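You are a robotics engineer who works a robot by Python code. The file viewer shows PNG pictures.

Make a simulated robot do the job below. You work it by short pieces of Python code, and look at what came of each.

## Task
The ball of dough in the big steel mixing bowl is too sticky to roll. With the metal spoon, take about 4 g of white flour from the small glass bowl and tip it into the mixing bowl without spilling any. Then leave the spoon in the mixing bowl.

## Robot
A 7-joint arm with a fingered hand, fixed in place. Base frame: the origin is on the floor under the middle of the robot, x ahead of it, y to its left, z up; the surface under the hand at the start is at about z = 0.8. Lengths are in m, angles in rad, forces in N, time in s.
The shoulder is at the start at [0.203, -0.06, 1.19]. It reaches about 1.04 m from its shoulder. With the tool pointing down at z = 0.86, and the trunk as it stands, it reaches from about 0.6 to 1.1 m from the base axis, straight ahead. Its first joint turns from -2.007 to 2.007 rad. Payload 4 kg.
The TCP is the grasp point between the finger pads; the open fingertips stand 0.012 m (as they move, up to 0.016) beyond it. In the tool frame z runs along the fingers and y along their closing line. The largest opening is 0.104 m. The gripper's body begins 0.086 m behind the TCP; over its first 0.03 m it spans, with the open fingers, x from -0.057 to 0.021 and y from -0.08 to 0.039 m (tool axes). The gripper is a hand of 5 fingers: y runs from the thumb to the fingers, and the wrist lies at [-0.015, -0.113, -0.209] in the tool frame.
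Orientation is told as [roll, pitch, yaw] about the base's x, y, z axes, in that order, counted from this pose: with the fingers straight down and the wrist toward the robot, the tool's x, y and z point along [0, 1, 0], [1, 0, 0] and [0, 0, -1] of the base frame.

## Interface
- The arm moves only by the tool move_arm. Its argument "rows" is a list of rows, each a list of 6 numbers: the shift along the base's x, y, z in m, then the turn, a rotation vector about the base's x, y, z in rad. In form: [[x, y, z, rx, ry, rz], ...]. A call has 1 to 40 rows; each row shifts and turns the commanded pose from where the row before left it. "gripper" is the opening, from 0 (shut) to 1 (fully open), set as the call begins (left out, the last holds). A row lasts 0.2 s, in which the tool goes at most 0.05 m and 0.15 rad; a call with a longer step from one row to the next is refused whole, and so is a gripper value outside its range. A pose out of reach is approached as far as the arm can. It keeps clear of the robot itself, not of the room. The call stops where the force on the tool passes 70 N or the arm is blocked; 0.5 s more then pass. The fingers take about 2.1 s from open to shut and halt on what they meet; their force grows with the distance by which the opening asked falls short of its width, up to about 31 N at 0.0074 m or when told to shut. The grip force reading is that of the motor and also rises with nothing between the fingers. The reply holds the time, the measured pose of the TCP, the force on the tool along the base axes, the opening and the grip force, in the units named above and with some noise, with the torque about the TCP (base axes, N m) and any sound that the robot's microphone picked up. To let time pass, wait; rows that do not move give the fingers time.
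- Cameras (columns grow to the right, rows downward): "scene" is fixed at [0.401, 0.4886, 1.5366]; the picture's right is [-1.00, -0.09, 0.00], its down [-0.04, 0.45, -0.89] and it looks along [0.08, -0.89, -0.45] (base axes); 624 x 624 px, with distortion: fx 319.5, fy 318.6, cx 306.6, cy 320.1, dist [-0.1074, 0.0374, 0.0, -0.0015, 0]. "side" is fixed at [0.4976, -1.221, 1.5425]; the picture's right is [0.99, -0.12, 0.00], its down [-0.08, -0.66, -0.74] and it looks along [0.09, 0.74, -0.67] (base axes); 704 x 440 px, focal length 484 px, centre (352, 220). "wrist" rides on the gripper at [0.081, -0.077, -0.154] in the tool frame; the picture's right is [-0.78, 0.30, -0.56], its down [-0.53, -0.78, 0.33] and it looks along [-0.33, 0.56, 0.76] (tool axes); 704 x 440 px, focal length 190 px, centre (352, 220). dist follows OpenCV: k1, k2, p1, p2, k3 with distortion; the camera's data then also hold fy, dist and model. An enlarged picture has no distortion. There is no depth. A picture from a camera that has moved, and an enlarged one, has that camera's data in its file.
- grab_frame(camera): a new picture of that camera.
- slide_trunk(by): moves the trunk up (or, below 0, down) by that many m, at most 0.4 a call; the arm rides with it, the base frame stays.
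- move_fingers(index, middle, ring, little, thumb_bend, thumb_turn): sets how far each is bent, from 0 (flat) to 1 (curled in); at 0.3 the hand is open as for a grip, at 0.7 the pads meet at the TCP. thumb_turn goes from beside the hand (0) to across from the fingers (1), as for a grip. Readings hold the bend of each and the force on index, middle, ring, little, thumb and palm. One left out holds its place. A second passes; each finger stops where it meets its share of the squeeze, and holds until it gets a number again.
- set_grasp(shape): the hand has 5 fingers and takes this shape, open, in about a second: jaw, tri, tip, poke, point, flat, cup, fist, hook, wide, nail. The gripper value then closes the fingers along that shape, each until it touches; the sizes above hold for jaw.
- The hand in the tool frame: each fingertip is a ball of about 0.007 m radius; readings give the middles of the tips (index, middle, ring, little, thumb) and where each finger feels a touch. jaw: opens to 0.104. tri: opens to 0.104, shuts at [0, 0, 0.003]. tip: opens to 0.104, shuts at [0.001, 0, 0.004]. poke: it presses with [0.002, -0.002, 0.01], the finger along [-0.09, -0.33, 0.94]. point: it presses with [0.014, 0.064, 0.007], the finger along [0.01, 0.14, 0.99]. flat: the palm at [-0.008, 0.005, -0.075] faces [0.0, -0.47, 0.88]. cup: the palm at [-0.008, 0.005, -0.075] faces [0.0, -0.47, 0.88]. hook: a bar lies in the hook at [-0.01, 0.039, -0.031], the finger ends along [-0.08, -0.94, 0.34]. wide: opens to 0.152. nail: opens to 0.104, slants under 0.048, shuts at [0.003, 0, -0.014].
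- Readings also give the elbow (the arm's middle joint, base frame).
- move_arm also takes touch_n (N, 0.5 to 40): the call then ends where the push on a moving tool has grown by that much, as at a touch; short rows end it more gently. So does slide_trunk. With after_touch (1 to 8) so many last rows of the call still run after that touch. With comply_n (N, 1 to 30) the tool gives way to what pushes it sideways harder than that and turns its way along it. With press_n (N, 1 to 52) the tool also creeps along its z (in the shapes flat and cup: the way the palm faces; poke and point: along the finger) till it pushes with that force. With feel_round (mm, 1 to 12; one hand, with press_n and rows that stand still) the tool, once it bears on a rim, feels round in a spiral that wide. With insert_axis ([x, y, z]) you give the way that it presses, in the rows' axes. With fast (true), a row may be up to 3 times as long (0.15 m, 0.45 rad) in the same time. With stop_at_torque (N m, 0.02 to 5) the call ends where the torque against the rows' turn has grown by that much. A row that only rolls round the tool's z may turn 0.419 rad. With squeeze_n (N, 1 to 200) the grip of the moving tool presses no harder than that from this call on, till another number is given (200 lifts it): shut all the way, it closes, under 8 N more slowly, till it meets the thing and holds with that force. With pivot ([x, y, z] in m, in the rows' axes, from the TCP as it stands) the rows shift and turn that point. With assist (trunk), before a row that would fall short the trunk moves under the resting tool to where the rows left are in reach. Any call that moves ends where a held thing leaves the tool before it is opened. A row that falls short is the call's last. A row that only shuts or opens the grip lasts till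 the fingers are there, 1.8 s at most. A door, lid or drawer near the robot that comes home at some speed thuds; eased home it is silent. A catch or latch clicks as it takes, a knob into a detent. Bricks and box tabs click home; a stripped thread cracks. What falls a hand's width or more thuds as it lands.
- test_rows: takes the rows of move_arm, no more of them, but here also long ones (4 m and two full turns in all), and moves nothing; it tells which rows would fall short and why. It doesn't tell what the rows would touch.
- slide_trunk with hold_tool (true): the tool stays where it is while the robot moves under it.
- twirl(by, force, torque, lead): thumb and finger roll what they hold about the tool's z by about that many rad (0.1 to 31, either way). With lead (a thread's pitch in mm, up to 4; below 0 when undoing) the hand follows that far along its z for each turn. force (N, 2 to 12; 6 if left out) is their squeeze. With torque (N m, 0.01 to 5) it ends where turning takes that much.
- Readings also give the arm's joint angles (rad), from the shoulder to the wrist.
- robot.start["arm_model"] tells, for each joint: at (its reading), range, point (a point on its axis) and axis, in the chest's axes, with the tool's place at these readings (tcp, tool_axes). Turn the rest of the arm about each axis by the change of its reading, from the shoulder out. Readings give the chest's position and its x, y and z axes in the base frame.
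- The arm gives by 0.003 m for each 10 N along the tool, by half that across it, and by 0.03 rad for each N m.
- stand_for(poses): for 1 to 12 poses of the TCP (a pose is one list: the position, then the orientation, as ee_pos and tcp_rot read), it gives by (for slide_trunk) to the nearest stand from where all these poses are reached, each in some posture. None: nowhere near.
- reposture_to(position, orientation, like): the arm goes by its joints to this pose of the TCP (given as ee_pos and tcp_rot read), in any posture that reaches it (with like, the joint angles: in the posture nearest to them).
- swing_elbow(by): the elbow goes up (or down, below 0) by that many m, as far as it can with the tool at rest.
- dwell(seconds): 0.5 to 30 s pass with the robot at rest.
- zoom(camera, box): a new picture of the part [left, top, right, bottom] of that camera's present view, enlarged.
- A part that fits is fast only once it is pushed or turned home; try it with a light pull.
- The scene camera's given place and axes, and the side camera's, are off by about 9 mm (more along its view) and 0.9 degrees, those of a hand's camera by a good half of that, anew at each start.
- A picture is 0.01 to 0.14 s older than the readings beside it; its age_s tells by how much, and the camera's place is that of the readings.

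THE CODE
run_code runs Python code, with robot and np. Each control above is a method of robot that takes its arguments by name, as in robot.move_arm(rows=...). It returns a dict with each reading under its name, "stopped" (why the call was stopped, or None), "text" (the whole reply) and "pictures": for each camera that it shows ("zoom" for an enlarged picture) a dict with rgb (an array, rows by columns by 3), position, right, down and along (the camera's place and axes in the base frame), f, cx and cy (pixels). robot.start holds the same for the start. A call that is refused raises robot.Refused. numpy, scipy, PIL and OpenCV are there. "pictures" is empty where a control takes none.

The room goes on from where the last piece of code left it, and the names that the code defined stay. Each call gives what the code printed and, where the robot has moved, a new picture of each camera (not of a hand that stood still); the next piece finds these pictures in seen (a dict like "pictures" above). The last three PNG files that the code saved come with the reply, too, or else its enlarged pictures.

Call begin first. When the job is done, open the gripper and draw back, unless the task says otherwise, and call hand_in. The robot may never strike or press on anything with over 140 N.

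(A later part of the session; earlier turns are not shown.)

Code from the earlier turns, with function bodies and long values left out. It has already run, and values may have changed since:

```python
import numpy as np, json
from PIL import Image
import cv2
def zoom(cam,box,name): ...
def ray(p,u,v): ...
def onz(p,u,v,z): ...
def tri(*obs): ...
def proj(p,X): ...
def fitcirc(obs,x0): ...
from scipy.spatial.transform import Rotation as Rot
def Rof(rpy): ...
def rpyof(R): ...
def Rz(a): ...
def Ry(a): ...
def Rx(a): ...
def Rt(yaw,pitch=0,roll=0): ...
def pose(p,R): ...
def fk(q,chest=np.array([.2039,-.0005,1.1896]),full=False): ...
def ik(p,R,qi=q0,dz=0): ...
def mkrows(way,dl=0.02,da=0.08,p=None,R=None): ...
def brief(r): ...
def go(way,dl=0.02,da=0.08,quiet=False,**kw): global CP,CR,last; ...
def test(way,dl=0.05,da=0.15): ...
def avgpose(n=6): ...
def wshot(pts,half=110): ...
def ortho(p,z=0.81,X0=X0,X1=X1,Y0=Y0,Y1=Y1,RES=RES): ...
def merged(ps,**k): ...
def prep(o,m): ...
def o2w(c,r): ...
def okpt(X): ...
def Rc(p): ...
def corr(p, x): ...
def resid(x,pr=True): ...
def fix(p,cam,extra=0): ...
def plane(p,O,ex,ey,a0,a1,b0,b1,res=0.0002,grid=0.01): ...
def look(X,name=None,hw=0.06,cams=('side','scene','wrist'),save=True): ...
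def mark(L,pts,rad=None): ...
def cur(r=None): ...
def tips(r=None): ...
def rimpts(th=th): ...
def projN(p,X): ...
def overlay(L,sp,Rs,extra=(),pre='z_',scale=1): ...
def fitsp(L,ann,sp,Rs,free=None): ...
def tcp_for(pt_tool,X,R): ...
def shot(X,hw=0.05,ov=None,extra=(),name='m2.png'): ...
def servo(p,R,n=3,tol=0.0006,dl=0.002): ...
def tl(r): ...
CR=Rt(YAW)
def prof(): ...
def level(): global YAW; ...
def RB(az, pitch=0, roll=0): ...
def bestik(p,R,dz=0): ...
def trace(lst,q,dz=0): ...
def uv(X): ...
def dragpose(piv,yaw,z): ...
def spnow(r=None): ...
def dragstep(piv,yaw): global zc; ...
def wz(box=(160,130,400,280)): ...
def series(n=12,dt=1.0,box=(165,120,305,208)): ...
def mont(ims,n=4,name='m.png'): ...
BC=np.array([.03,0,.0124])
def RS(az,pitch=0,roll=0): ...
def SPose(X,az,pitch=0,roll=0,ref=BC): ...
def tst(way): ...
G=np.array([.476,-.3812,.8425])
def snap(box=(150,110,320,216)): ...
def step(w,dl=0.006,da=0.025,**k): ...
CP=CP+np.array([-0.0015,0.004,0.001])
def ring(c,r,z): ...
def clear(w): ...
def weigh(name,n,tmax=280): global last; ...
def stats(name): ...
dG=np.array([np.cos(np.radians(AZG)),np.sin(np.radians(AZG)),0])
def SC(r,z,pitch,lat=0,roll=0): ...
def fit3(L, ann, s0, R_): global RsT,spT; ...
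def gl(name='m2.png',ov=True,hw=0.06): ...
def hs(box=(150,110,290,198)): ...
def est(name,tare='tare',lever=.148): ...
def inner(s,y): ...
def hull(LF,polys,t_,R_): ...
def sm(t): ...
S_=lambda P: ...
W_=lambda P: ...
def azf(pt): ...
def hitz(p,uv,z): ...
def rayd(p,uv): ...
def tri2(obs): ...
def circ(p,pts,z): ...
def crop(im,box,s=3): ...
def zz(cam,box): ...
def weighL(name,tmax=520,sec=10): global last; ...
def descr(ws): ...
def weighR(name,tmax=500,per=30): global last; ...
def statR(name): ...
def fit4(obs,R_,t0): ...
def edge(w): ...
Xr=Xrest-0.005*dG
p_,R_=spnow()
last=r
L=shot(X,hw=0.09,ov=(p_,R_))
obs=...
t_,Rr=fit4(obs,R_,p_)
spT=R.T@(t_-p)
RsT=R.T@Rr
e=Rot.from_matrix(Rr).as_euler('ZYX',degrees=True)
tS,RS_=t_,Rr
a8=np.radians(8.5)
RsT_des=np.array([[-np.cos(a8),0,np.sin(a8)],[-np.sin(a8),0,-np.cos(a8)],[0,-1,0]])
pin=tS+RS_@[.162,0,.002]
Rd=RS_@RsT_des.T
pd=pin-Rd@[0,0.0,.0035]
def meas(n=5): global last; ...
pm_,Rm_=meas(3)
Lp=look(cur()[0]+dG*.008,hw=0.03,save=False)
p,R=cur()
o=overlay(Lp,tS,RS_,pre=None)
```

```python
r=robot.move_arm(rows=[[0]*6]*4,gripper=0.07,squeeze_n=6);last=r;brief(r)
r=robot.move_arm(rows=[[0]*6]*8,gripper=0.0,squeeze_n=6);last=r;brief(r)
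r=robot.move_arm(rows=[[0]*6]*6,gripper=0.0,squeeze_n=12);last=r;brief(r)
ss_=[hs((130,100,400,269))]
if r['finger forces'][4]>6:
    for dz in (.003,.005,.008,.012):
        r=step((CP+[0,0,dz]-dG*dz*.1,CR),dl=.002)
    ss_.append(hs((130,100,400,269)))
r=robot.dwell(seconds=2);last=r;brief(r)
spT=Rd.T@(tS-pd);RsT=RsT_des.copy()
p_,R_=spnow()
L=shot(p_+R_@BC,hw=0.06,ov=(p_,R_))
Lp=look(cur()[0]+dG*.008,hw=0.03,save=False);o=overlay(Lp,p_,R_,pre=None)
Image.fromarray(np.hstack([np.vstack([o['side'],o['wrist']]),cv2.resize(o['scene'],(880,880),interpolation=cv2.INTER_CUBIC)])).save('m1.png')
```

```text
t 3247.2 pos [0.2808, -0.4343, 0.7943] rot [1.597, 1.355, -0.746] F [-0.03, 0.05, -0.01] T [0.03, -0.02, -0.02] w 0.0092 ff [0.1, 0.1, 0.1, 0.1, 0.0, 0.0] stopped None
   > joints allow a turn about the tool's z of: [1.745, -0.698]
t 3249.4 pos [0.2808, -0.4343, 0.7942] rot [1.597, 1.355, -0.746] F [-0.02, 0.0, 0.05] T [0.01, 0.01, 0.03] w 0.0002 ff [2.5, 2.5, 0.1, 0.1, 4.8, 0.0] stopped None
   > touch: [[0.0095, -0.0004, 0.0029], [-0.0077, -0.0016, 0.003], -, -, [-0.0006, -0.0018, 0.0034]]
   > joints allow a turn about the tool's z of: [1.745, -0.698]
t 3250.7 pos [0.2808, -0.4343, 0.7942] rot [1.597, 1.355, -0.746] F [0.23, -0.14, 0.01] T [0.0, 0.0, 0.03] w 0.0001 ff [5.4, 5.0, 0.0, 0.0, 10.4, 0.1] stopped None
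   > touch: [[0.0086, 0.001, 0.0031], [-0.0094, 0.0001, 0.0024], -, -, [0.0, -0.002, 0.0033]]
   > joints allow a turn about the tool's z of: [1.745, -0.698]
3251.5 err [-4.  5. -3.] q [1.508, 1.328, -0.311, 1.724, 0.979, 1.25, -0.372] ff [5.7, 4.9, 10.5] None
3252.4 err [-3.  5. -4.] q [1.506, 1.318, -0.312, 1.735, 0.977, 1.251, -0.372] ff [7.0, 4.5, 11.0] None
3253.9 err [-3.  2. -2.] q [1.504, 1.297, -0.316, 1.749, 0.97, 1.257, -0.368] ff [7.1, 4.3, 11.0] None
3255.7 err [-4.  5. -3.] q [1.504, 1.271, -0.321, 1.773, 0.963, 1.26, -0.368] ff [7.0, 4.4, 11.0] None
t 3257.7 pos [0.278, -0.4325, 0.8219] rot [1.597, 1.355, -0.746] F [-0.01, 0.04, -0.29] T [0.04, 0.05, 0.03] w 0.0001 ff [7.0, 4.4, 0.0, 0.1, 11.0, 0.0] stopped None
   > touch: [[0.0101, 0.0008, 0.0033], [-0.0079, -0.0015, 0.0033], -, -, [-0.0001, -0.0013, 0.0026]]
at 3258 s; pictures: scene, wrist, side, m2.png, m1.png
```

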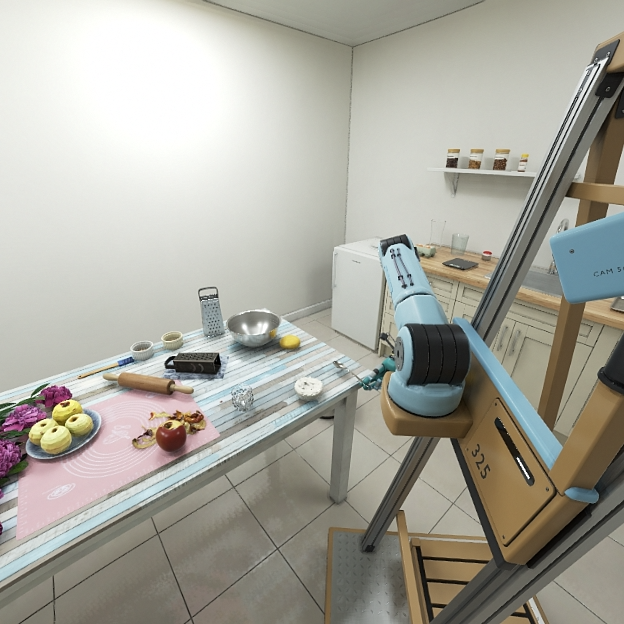

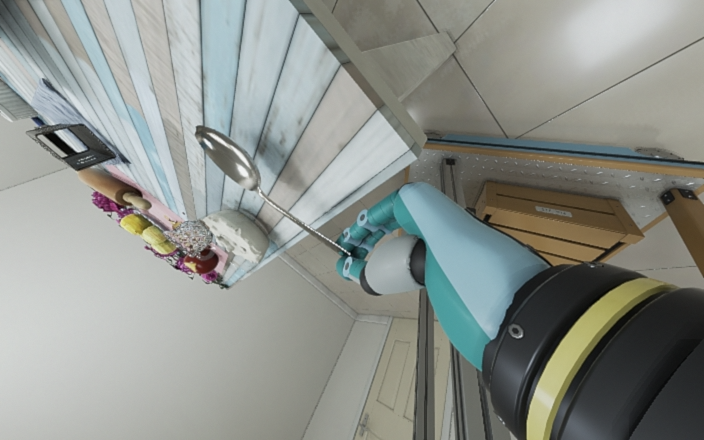

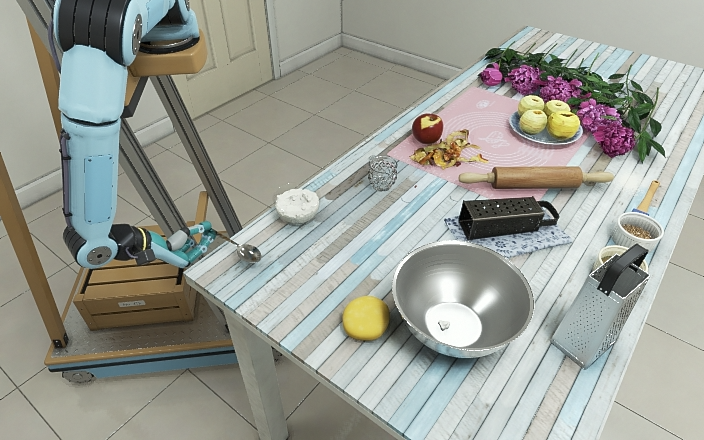

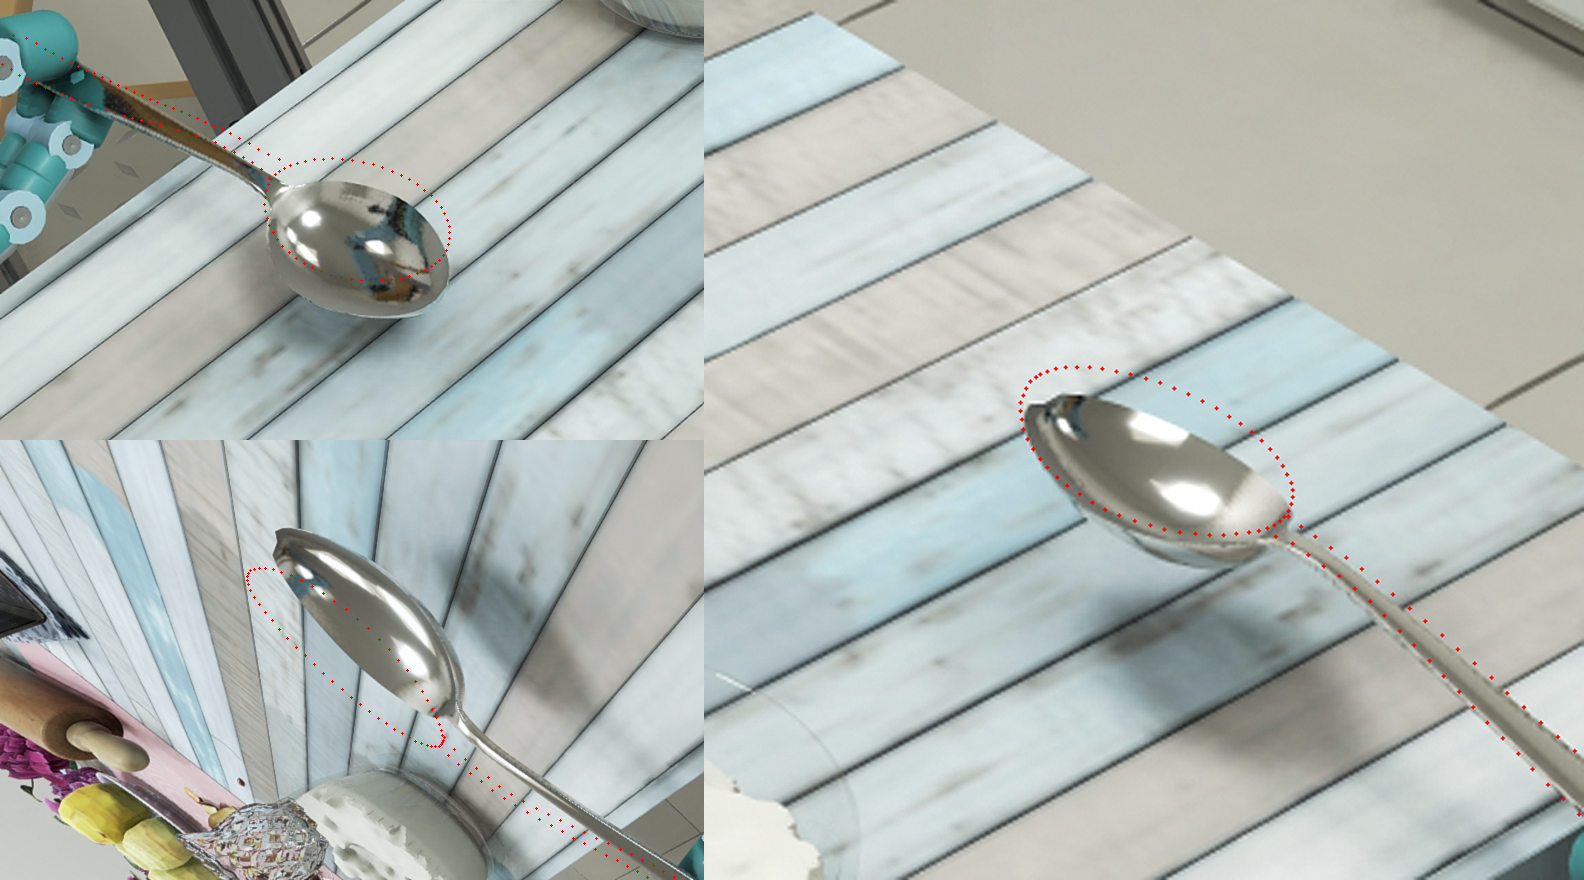

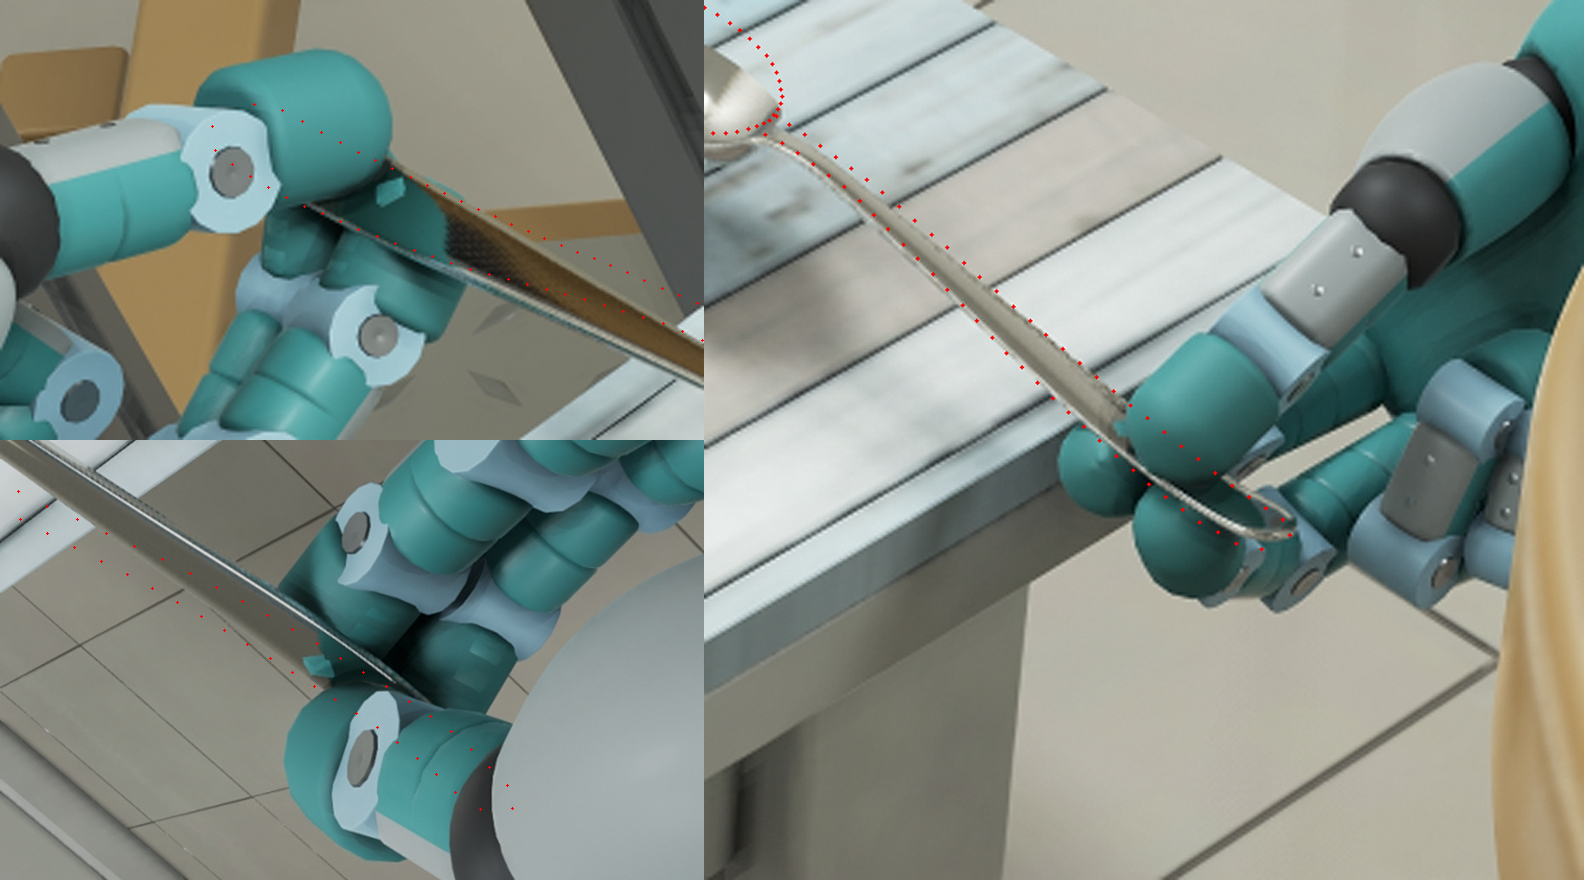

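```python
obs=[(L['side'],{'rim':[(268,235),(280,272),(320,302),(390,317),(435,305),(450,272),(432,228),(385,192),(330,180)],'neck':(279,192)}),
 (L['scene'],{'rim':S_([(1026,425),(1030,407),(1075,394),(1150,412),(1220,447),(1270,488),(1290,515),(1130,515),(1070,478),(1220,543)]),'neck':S_([(1280,535)])[0]}),
 (L['wrist'],{'rim':W_([(277,535),(280,572),(320,640),(375,687),(430,715),(330,540),(390,580),(435,635)]),'neck':W_([(456,710)])[0]}),
 (Lp['scene'],{'han':S_([(900,238),(1000,338),(1100,437),(1180,499),(1240,530),(920,232),(1030,325),(1120,400),(1240,487),(1285,512)]),'end':S_([(1290,533)])[0]}),
 (Lp['side'],{'han':[(320,213),(400,252),(500,293),(600,338),(700,384),(400,163),(480,213),(560,262),(660,318)]}),
 (Lp['wrist'],{'han':W_([(100,478),(200,541),(300,608),(400,680),(20,475),(150,568),(300,668)])})]
t_,Rr=fit4(obs,R_,p_)
def setseat(t_,Rr):
    global spT,RsT
    p,R=cur();spT=R.T@(t_-p);RsT=R.T@Rr;print(spT,RsT.round(3).tolist())
    e=Rot.from_matrix(Rr).as_euler('ZYX',degrees=True);print('az,pitch,roll',np.round([e[0]-180,-e[1]+2.3,e[2]],1))
    for nm,tc in (('index',[0.009,0,0.0032]),('middle',[-0.008,-0.0015,0.0028]),('thumb',[0,-0.002,0.0026])):
        print(nm,((RsT.T@(np.array(tc)-spT))*1e3).round(1))
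setseat(t_,Rr)
SN=[snap()]
for i in range(3):
    last=robot.dwell(seconds=10);brief(last);SN.append(snap())
Image.fromarray(np.hstack(SN)).save('m3.png')
Lp=look(cur()[0]+dG*.008,hw=0.03,save=False);o=overlay(Lp,*spnow(),pre=None)
Image.fromarray(np.hstack([np.vstack([o['side'],o['wrist']]),cv2.resize(o['scene'],(880,880),interpolation=cv2.INTER_CUBIC)])).save('m1.png')
p_,R_=spnow();L=shot(p_+R_@BC,hw=0.06,ov=(p_,R_))
```

```text
rms 0.9
[0.1599 0.0355 0.0013] [[-0.978, -0.051, 0.202], [-0.208, 0.17, -0.963], [0.015, -0.984, -0.177]]
az,pitch,roll [-45.1   2.  -10.5]
index [155.   -0.2   3.3]
middle [172.    0.8   1.4]
thumb [164.2   0.5   3.5]
t 3267.7 pos [0.278, -0.4325, 0.8219] rot [1.597, 1.357, -0.746] F [-0.01, 0.08, -0.44] T [-0.01, 0.0, -0.01] w 0.0001 ff [6.9, 4.4, 0.1, 0.0, 10.8, 0.0] stopped None
   > touch: [[0.0083, 0.0008, 0.003], [-0.0071, -0.0002, 0.0032], -, -, [-0.0005, -0.0026, 0.0028]]
t 3277.7 pos [0.278, -0.4324, 0.8219] rot [1.597, 1.357, -0.746] F [0.04, 0.02, -0.47] T [0.0, 0.04, -0.02] w 0.0001 ff [6.9, 4.4, 0.0, 0.0, 10.9, 0.0] stopped None
   > touch: [[0.0099, 0.0019, 0.0029], [-0.0069, -0.0007, 0.0024], -, -, [0.0001, -0.0016, 0.0031]]
t 3287.7 pos [0.278, -0.4324, 0.8219] rot [1.597, 1.357, -0.746] F [-0.1, 0.02, -0.48] T [0.02, 0.06, 0.02] w 0.0001 ff [7.7, 3.9, 0.0, 0.0, 11.3, 0.1] stopped None
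   > touch: [[0.0109, 0.002, 0.0029], [-0.0085, 0.0002, 0.0027], -, -, [-0.0003, -0.0014, 0.0036]]
at 3288 s; pictures: scene, wrist, side, m3.png, m1.png, m2.png
```

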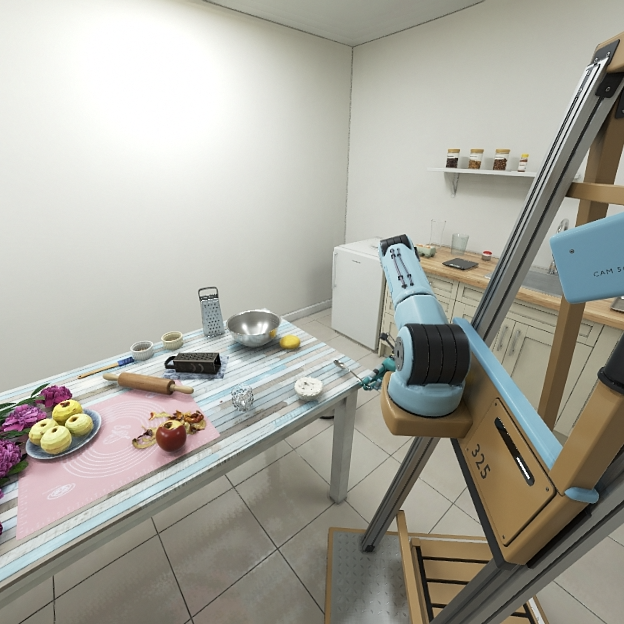

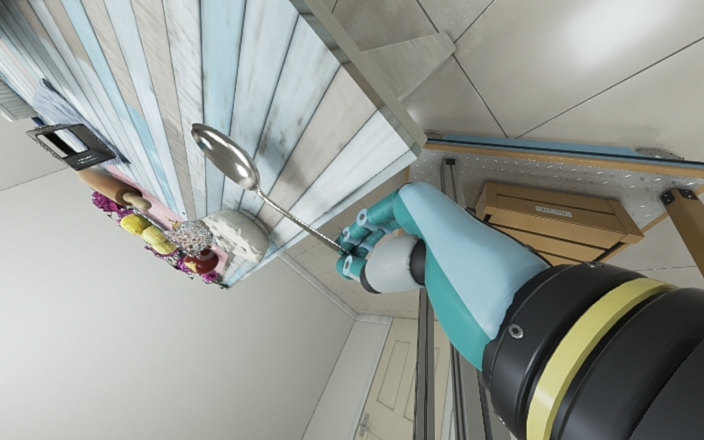

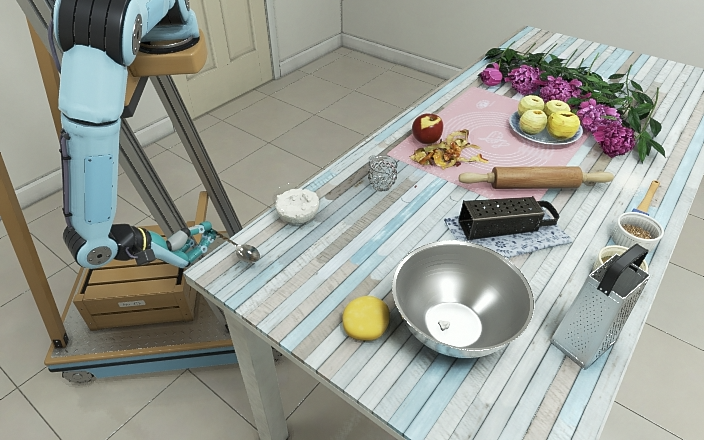

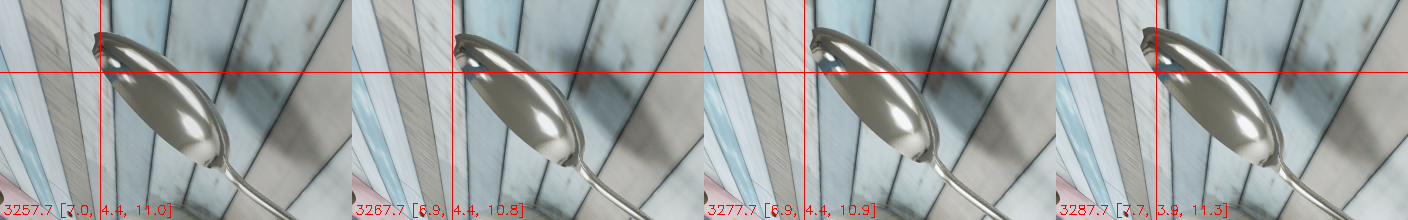

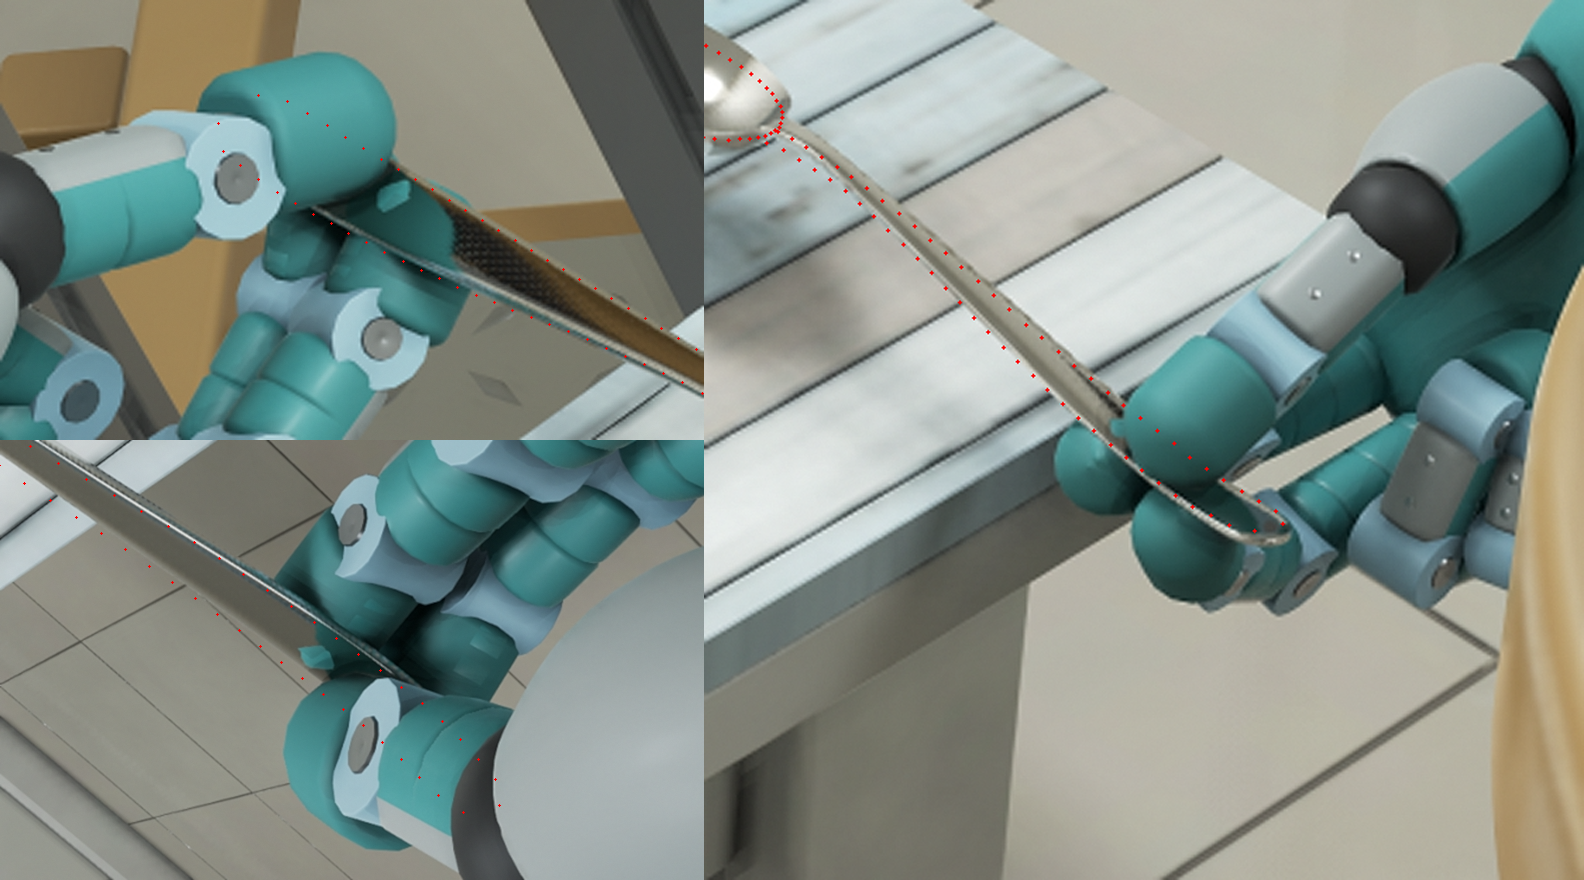

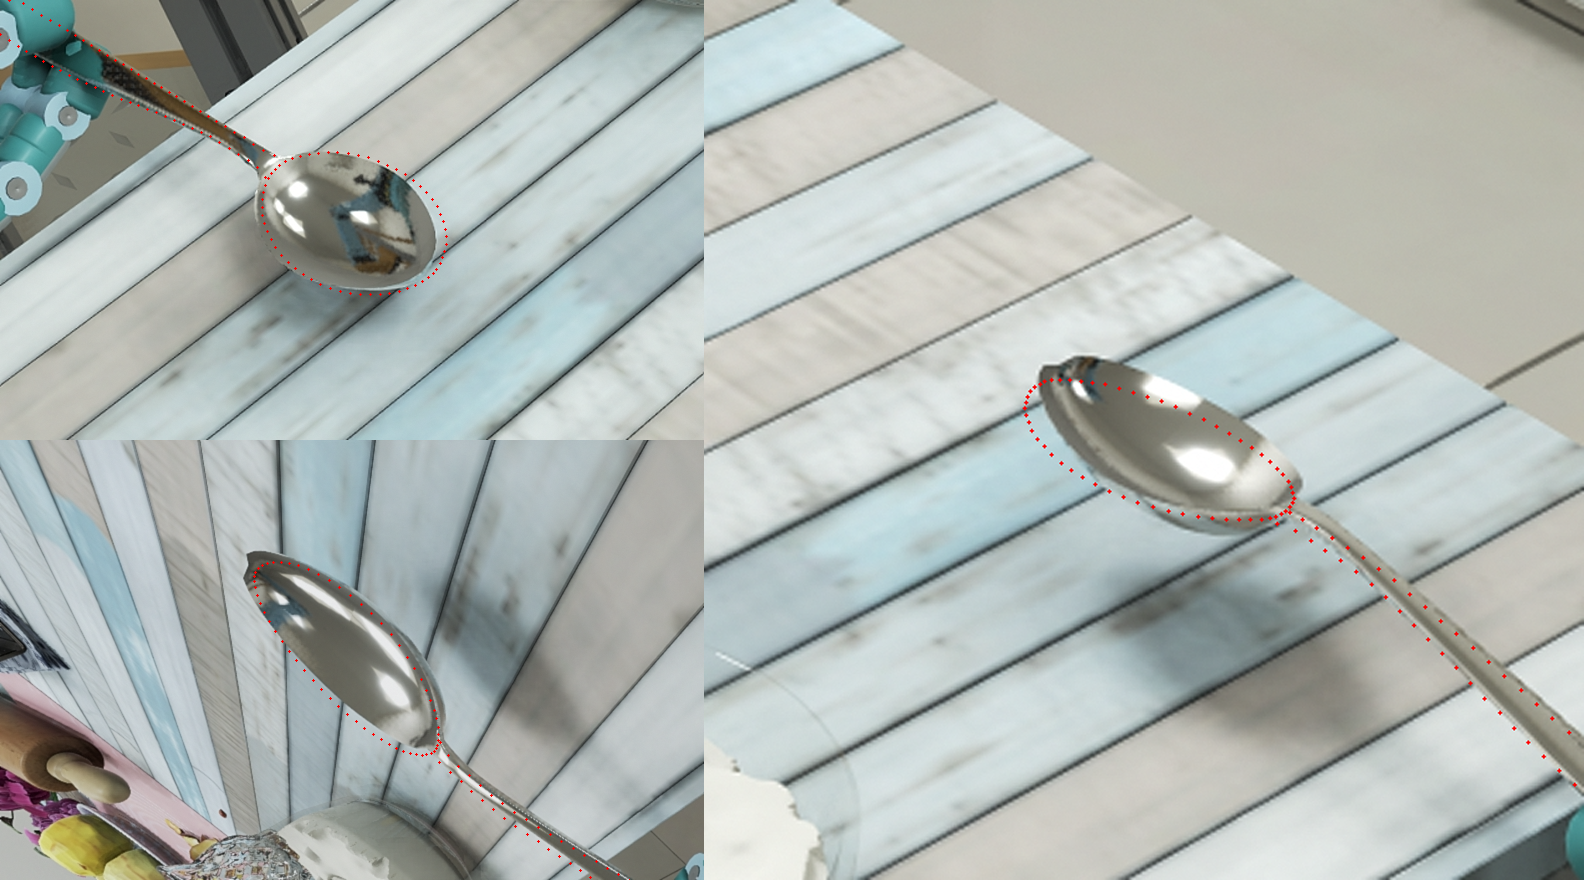

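```python
OFF=np.array([-0.003,0.0045,-0.003])
def SCo(r,z,pt,lat=0,roll=0):
    p,R=SC(r,z,pt,lat,roll);return p-OFF,R
w1=SPose(Xr+[0,0,.06]-dG*.005-OFF,-45,0,-5); w2_=SPose(Xr+[0,0,.115]-OFF,-45,0); w3_=SPose(np.array([G[0],G[1],.93])-OFF,-45,0)
appr=[SCo(.02,.915,15),SCo(.005,.895,35),SCo(-.012,.878,55),SCo(-.022,.866,70)]
scoop=[SCo(*a) for a in ((-.022,.852,70),(-.020,.842,70),(-.016,.832,69),(-.013,.827,67),(-.011,.823,64),(-.005,.821,56),(.002,.820,48),(.009,.821,40),(.015,.818,38),(.022,.817,35),(.024,.825,30),(.025,.837,23),(.025,.851,14),(.025,.866,4),(.026,.879,-3))]
for w in [w1,w2_,w3_]+appr+scoop:
    ww=(w[0]+OFF,w[1]);c_=clear(ww);print(c_['hg'],c_['hz'],c_['han_g'],c_['bowl_g'],end=' | ')
test([w1,w2_,w3_]+appr+scoop)
r=go([w1,w2_,w3_],dl=.007,da=.025)
last=robot.dwell(seconds=1)
p_,R_=spnow();L=shot(p_+R_@BC,hw=0.06,ov=(p_,R_))
```

```text
130 0.803 118 103 | 134 0.862 137 125 | 59 0.864 73 74 | 83 0.902 75 64 | 109 0.929 74 51 | 126 0.956 72 36 | 131 0.97 67 25 | 119 0.956 54 16 | 110 0.946 44 12 | 99 0.935 36 12 | 93 0.927 31 13 | 88 0.918 26 13 | 82 0.901 20 13 | 75 0.884 16 14 | 70 0.867 13 15 | 64 0.859 12 19 | 58 0.851 10 19 | 59 0.848 11 21 | 62 0.843 13 22 | 64 0.835 14 21 | 64 0.813 15 22 | 59 0.8 18 26 | every row is in reach
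fingertips at the last pose, as now bent (base frame): [[0.388, -0.294, 0.849], [0.374, -0.281, 0.845], [0.314, -0.316, 0.861], [0.301, -0.312, 0.861], [0.379, -0.284, 0.859]]
t 3296.1 pos [0.3776, -0.2902, 0.9155] rot [0.913, 1.274, -1.412] F [0.1, 0.2, -0.9] T [0.01, 0.04, -0.01] w 0.0001 ff [7.2, 3.6, 0.0, 0.0, 10.6, 0.1] stopped None
   > touch: [[0.0085, 0.0011, 0.0043], [-0.0076, -0.0005, 0.0035], -, -, [-0.0003, -0.0019, 0.0029]]
   > joints allow a turn about the tool's z of: [3.491, -2.094]
  err [-0.0047  0.0037 -0.0018] [ 0.007  0.008 -0.   ] q [1.292, 0.894, -0.246, 2.421, 1.286, 0.89, -0.634]
at 3297 s; pictures: scene, wrist, side, m2.png
```

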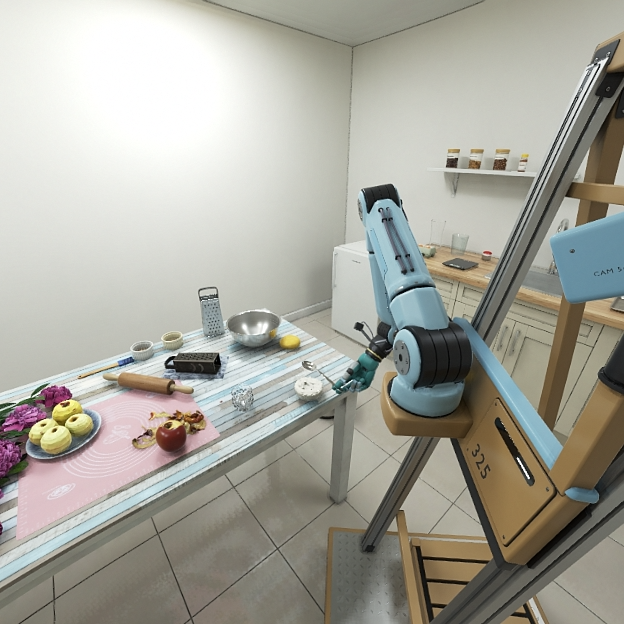

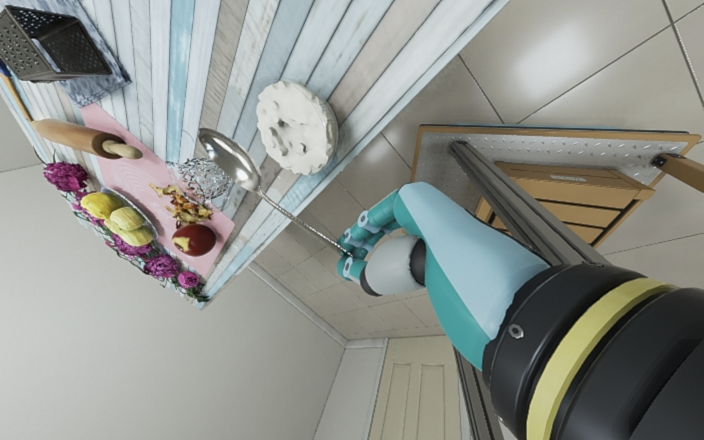

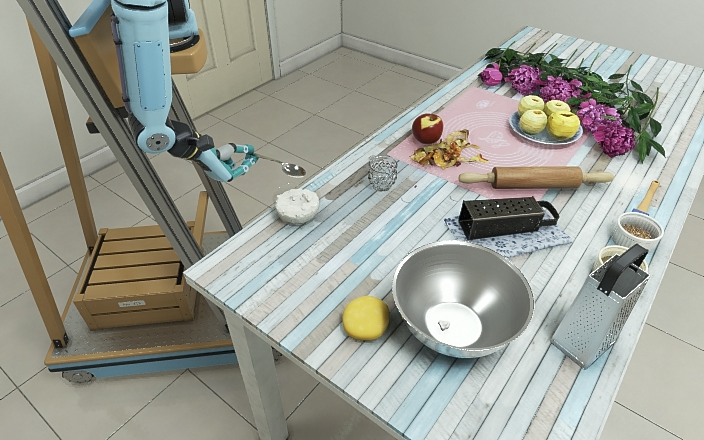

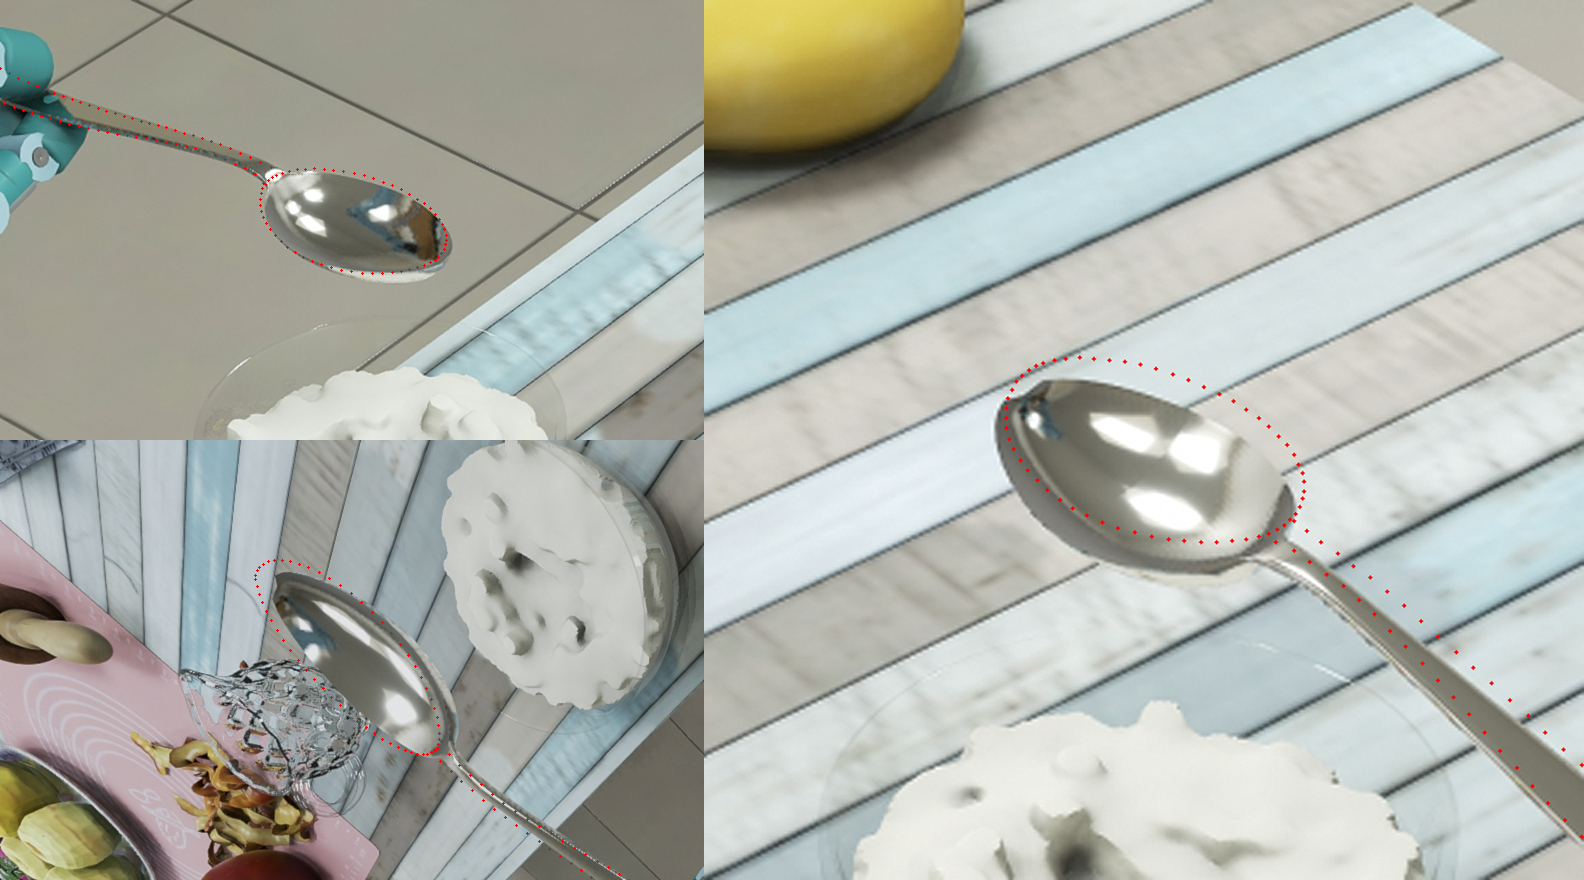

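```python
appr=[SC(.02,.915,15),SC(.005,.895,35),SC(-.010,.878,55),SC(-.018,.862,70)]
r=go(appr,dl=.005,da=.025)
last=robot.dwell(seconds=1)
L=gl()
```

```text
t 3307.9 pos [0.4075, -0.3157, 1.0067] rot [-1.505, 0.584, 2.567] F [-0.2, -0.2, -0.6] T [0.03, 0.02, -0.04] w 0.0001 ff [6.2, 3.6, 0.0, 0.1, 9.9, 0.0] stopped None
   > touch: [[0.0087, 0.0008, 0.0031], [-0.0087, -0.0015, 0.0035], -, -, [-0.0008, -0.0021, 0.0034]]
   > joints allow a turn about the tool's z of: [1.745, -4.538]
  err [-0.0024  0.0042 -0.0028] [0.004 0.007 0.003] q [0.819, 0.951, -0.546, 1.983, 0.557, 1.641, 0.867]
at 3309 s; pictures: scene, wrist, side, m2.png
```

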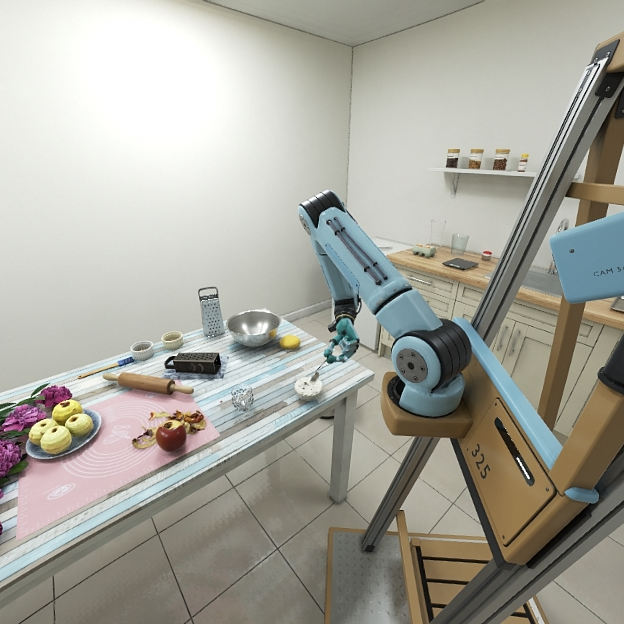

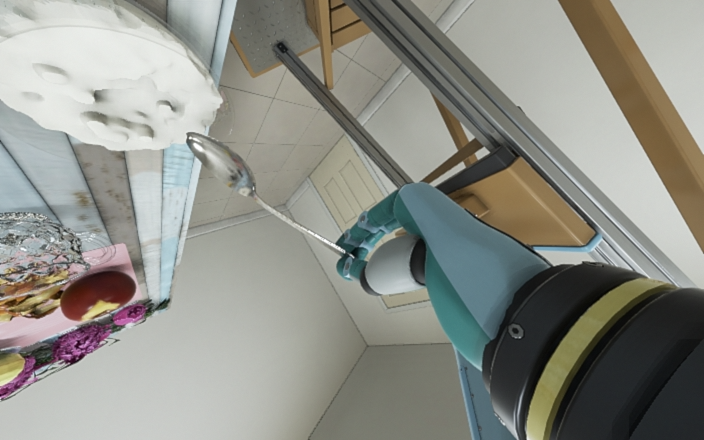

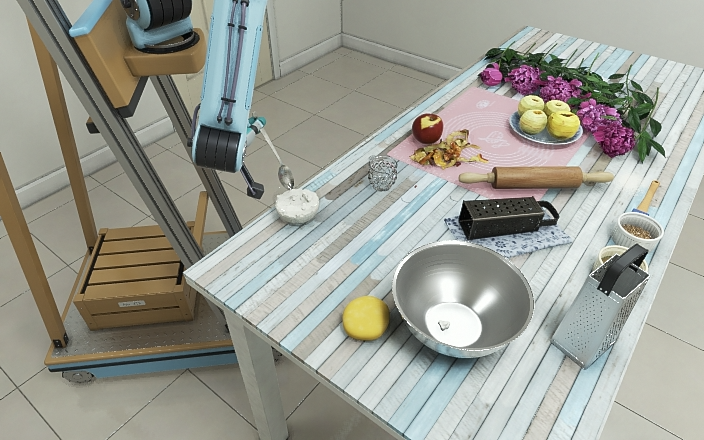

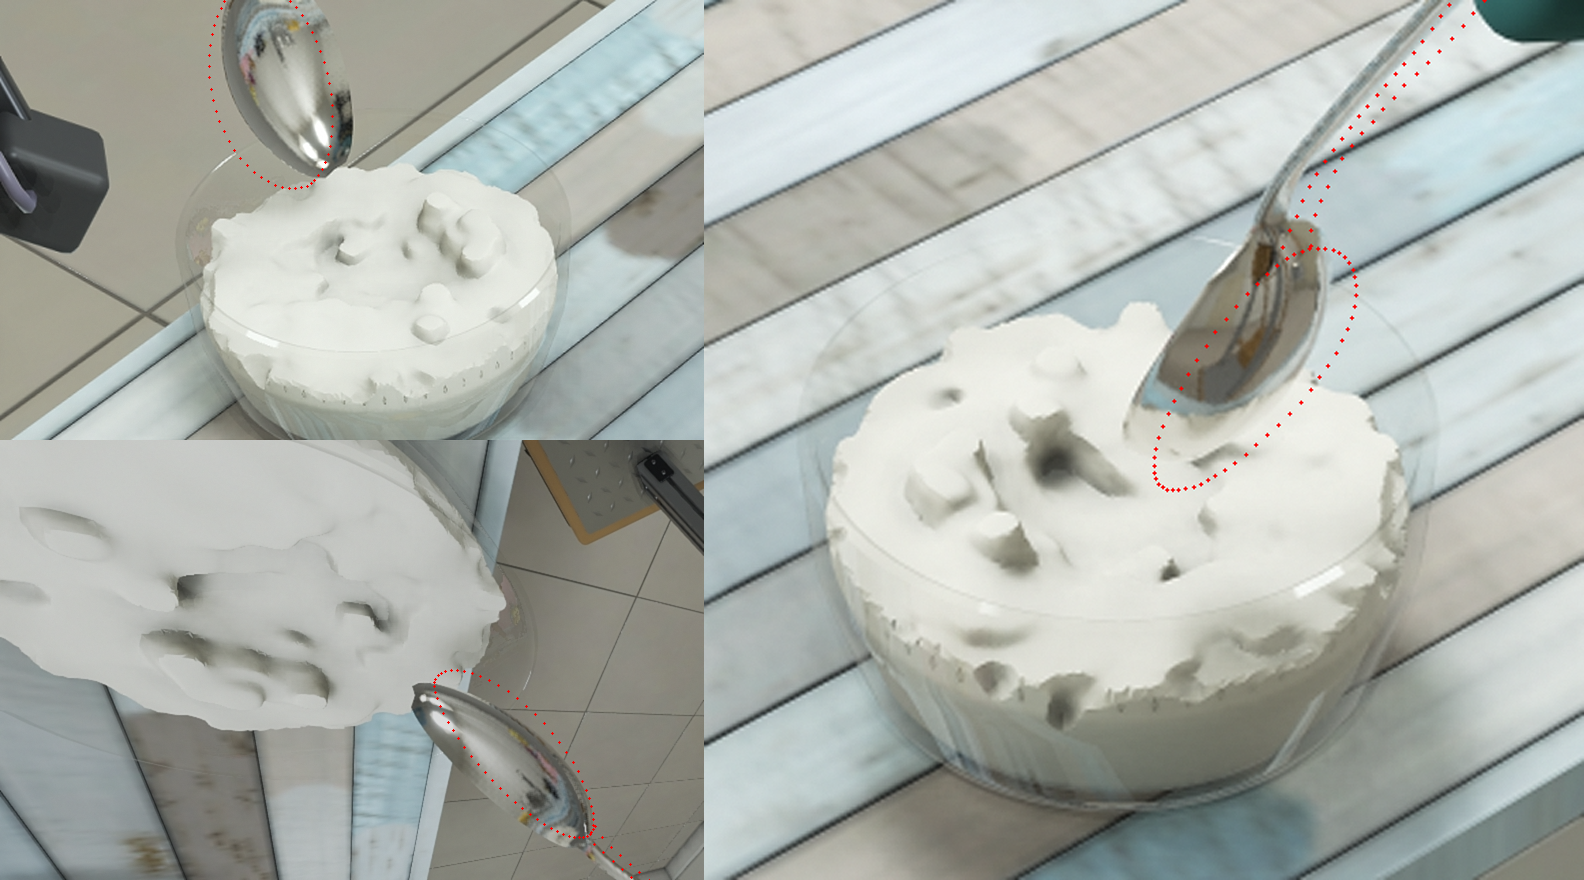

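```python
SN=[snap()]
for a in ((-.022,.852,71),(-.021,.842,71),(-.018,.833,70),(-.015,.828,68),(-.012,.824,65)):
    r=step(SC(*a),dl=.0018,da=.013)
    if r['stopped']: break
L=gl()
```

```text
3310.2 err [-3.  4. -3.] q [0.822, 0.976, -0.539, 1.974, 0.56, 1.639, 0.869] ff [6.2, 3.6, 9.8] None
3311.6 err [-4.  4. -2.] q [0.826, 0.997, -0.532, 1.965, 0.571, 1.63, 0.867] ff [6.3, 3.5, 9.8] None
3313.2 err [-3.  3. -2.] q [0.833, 1.018, -0.524, 1.957, 0.581, 1.611, 0.853] ff [6.0, 3.9, 10.1] None
3314.6 err [-3.  3. -3.] q [0.84, 1.018, -0.518, 1.969, 0.593, 1.574, 0.826] ff [5.9, 4.1, 10.1] None
3316.2 err [-2.  3. -3.] q [0.848, 1.014, -0.511, 1.993, 0.611, 1.524, 0.78] ff [5.8, 4.3, 10.2] None
at 3316 s; pictures: scene, wrist, side, m2.png
```

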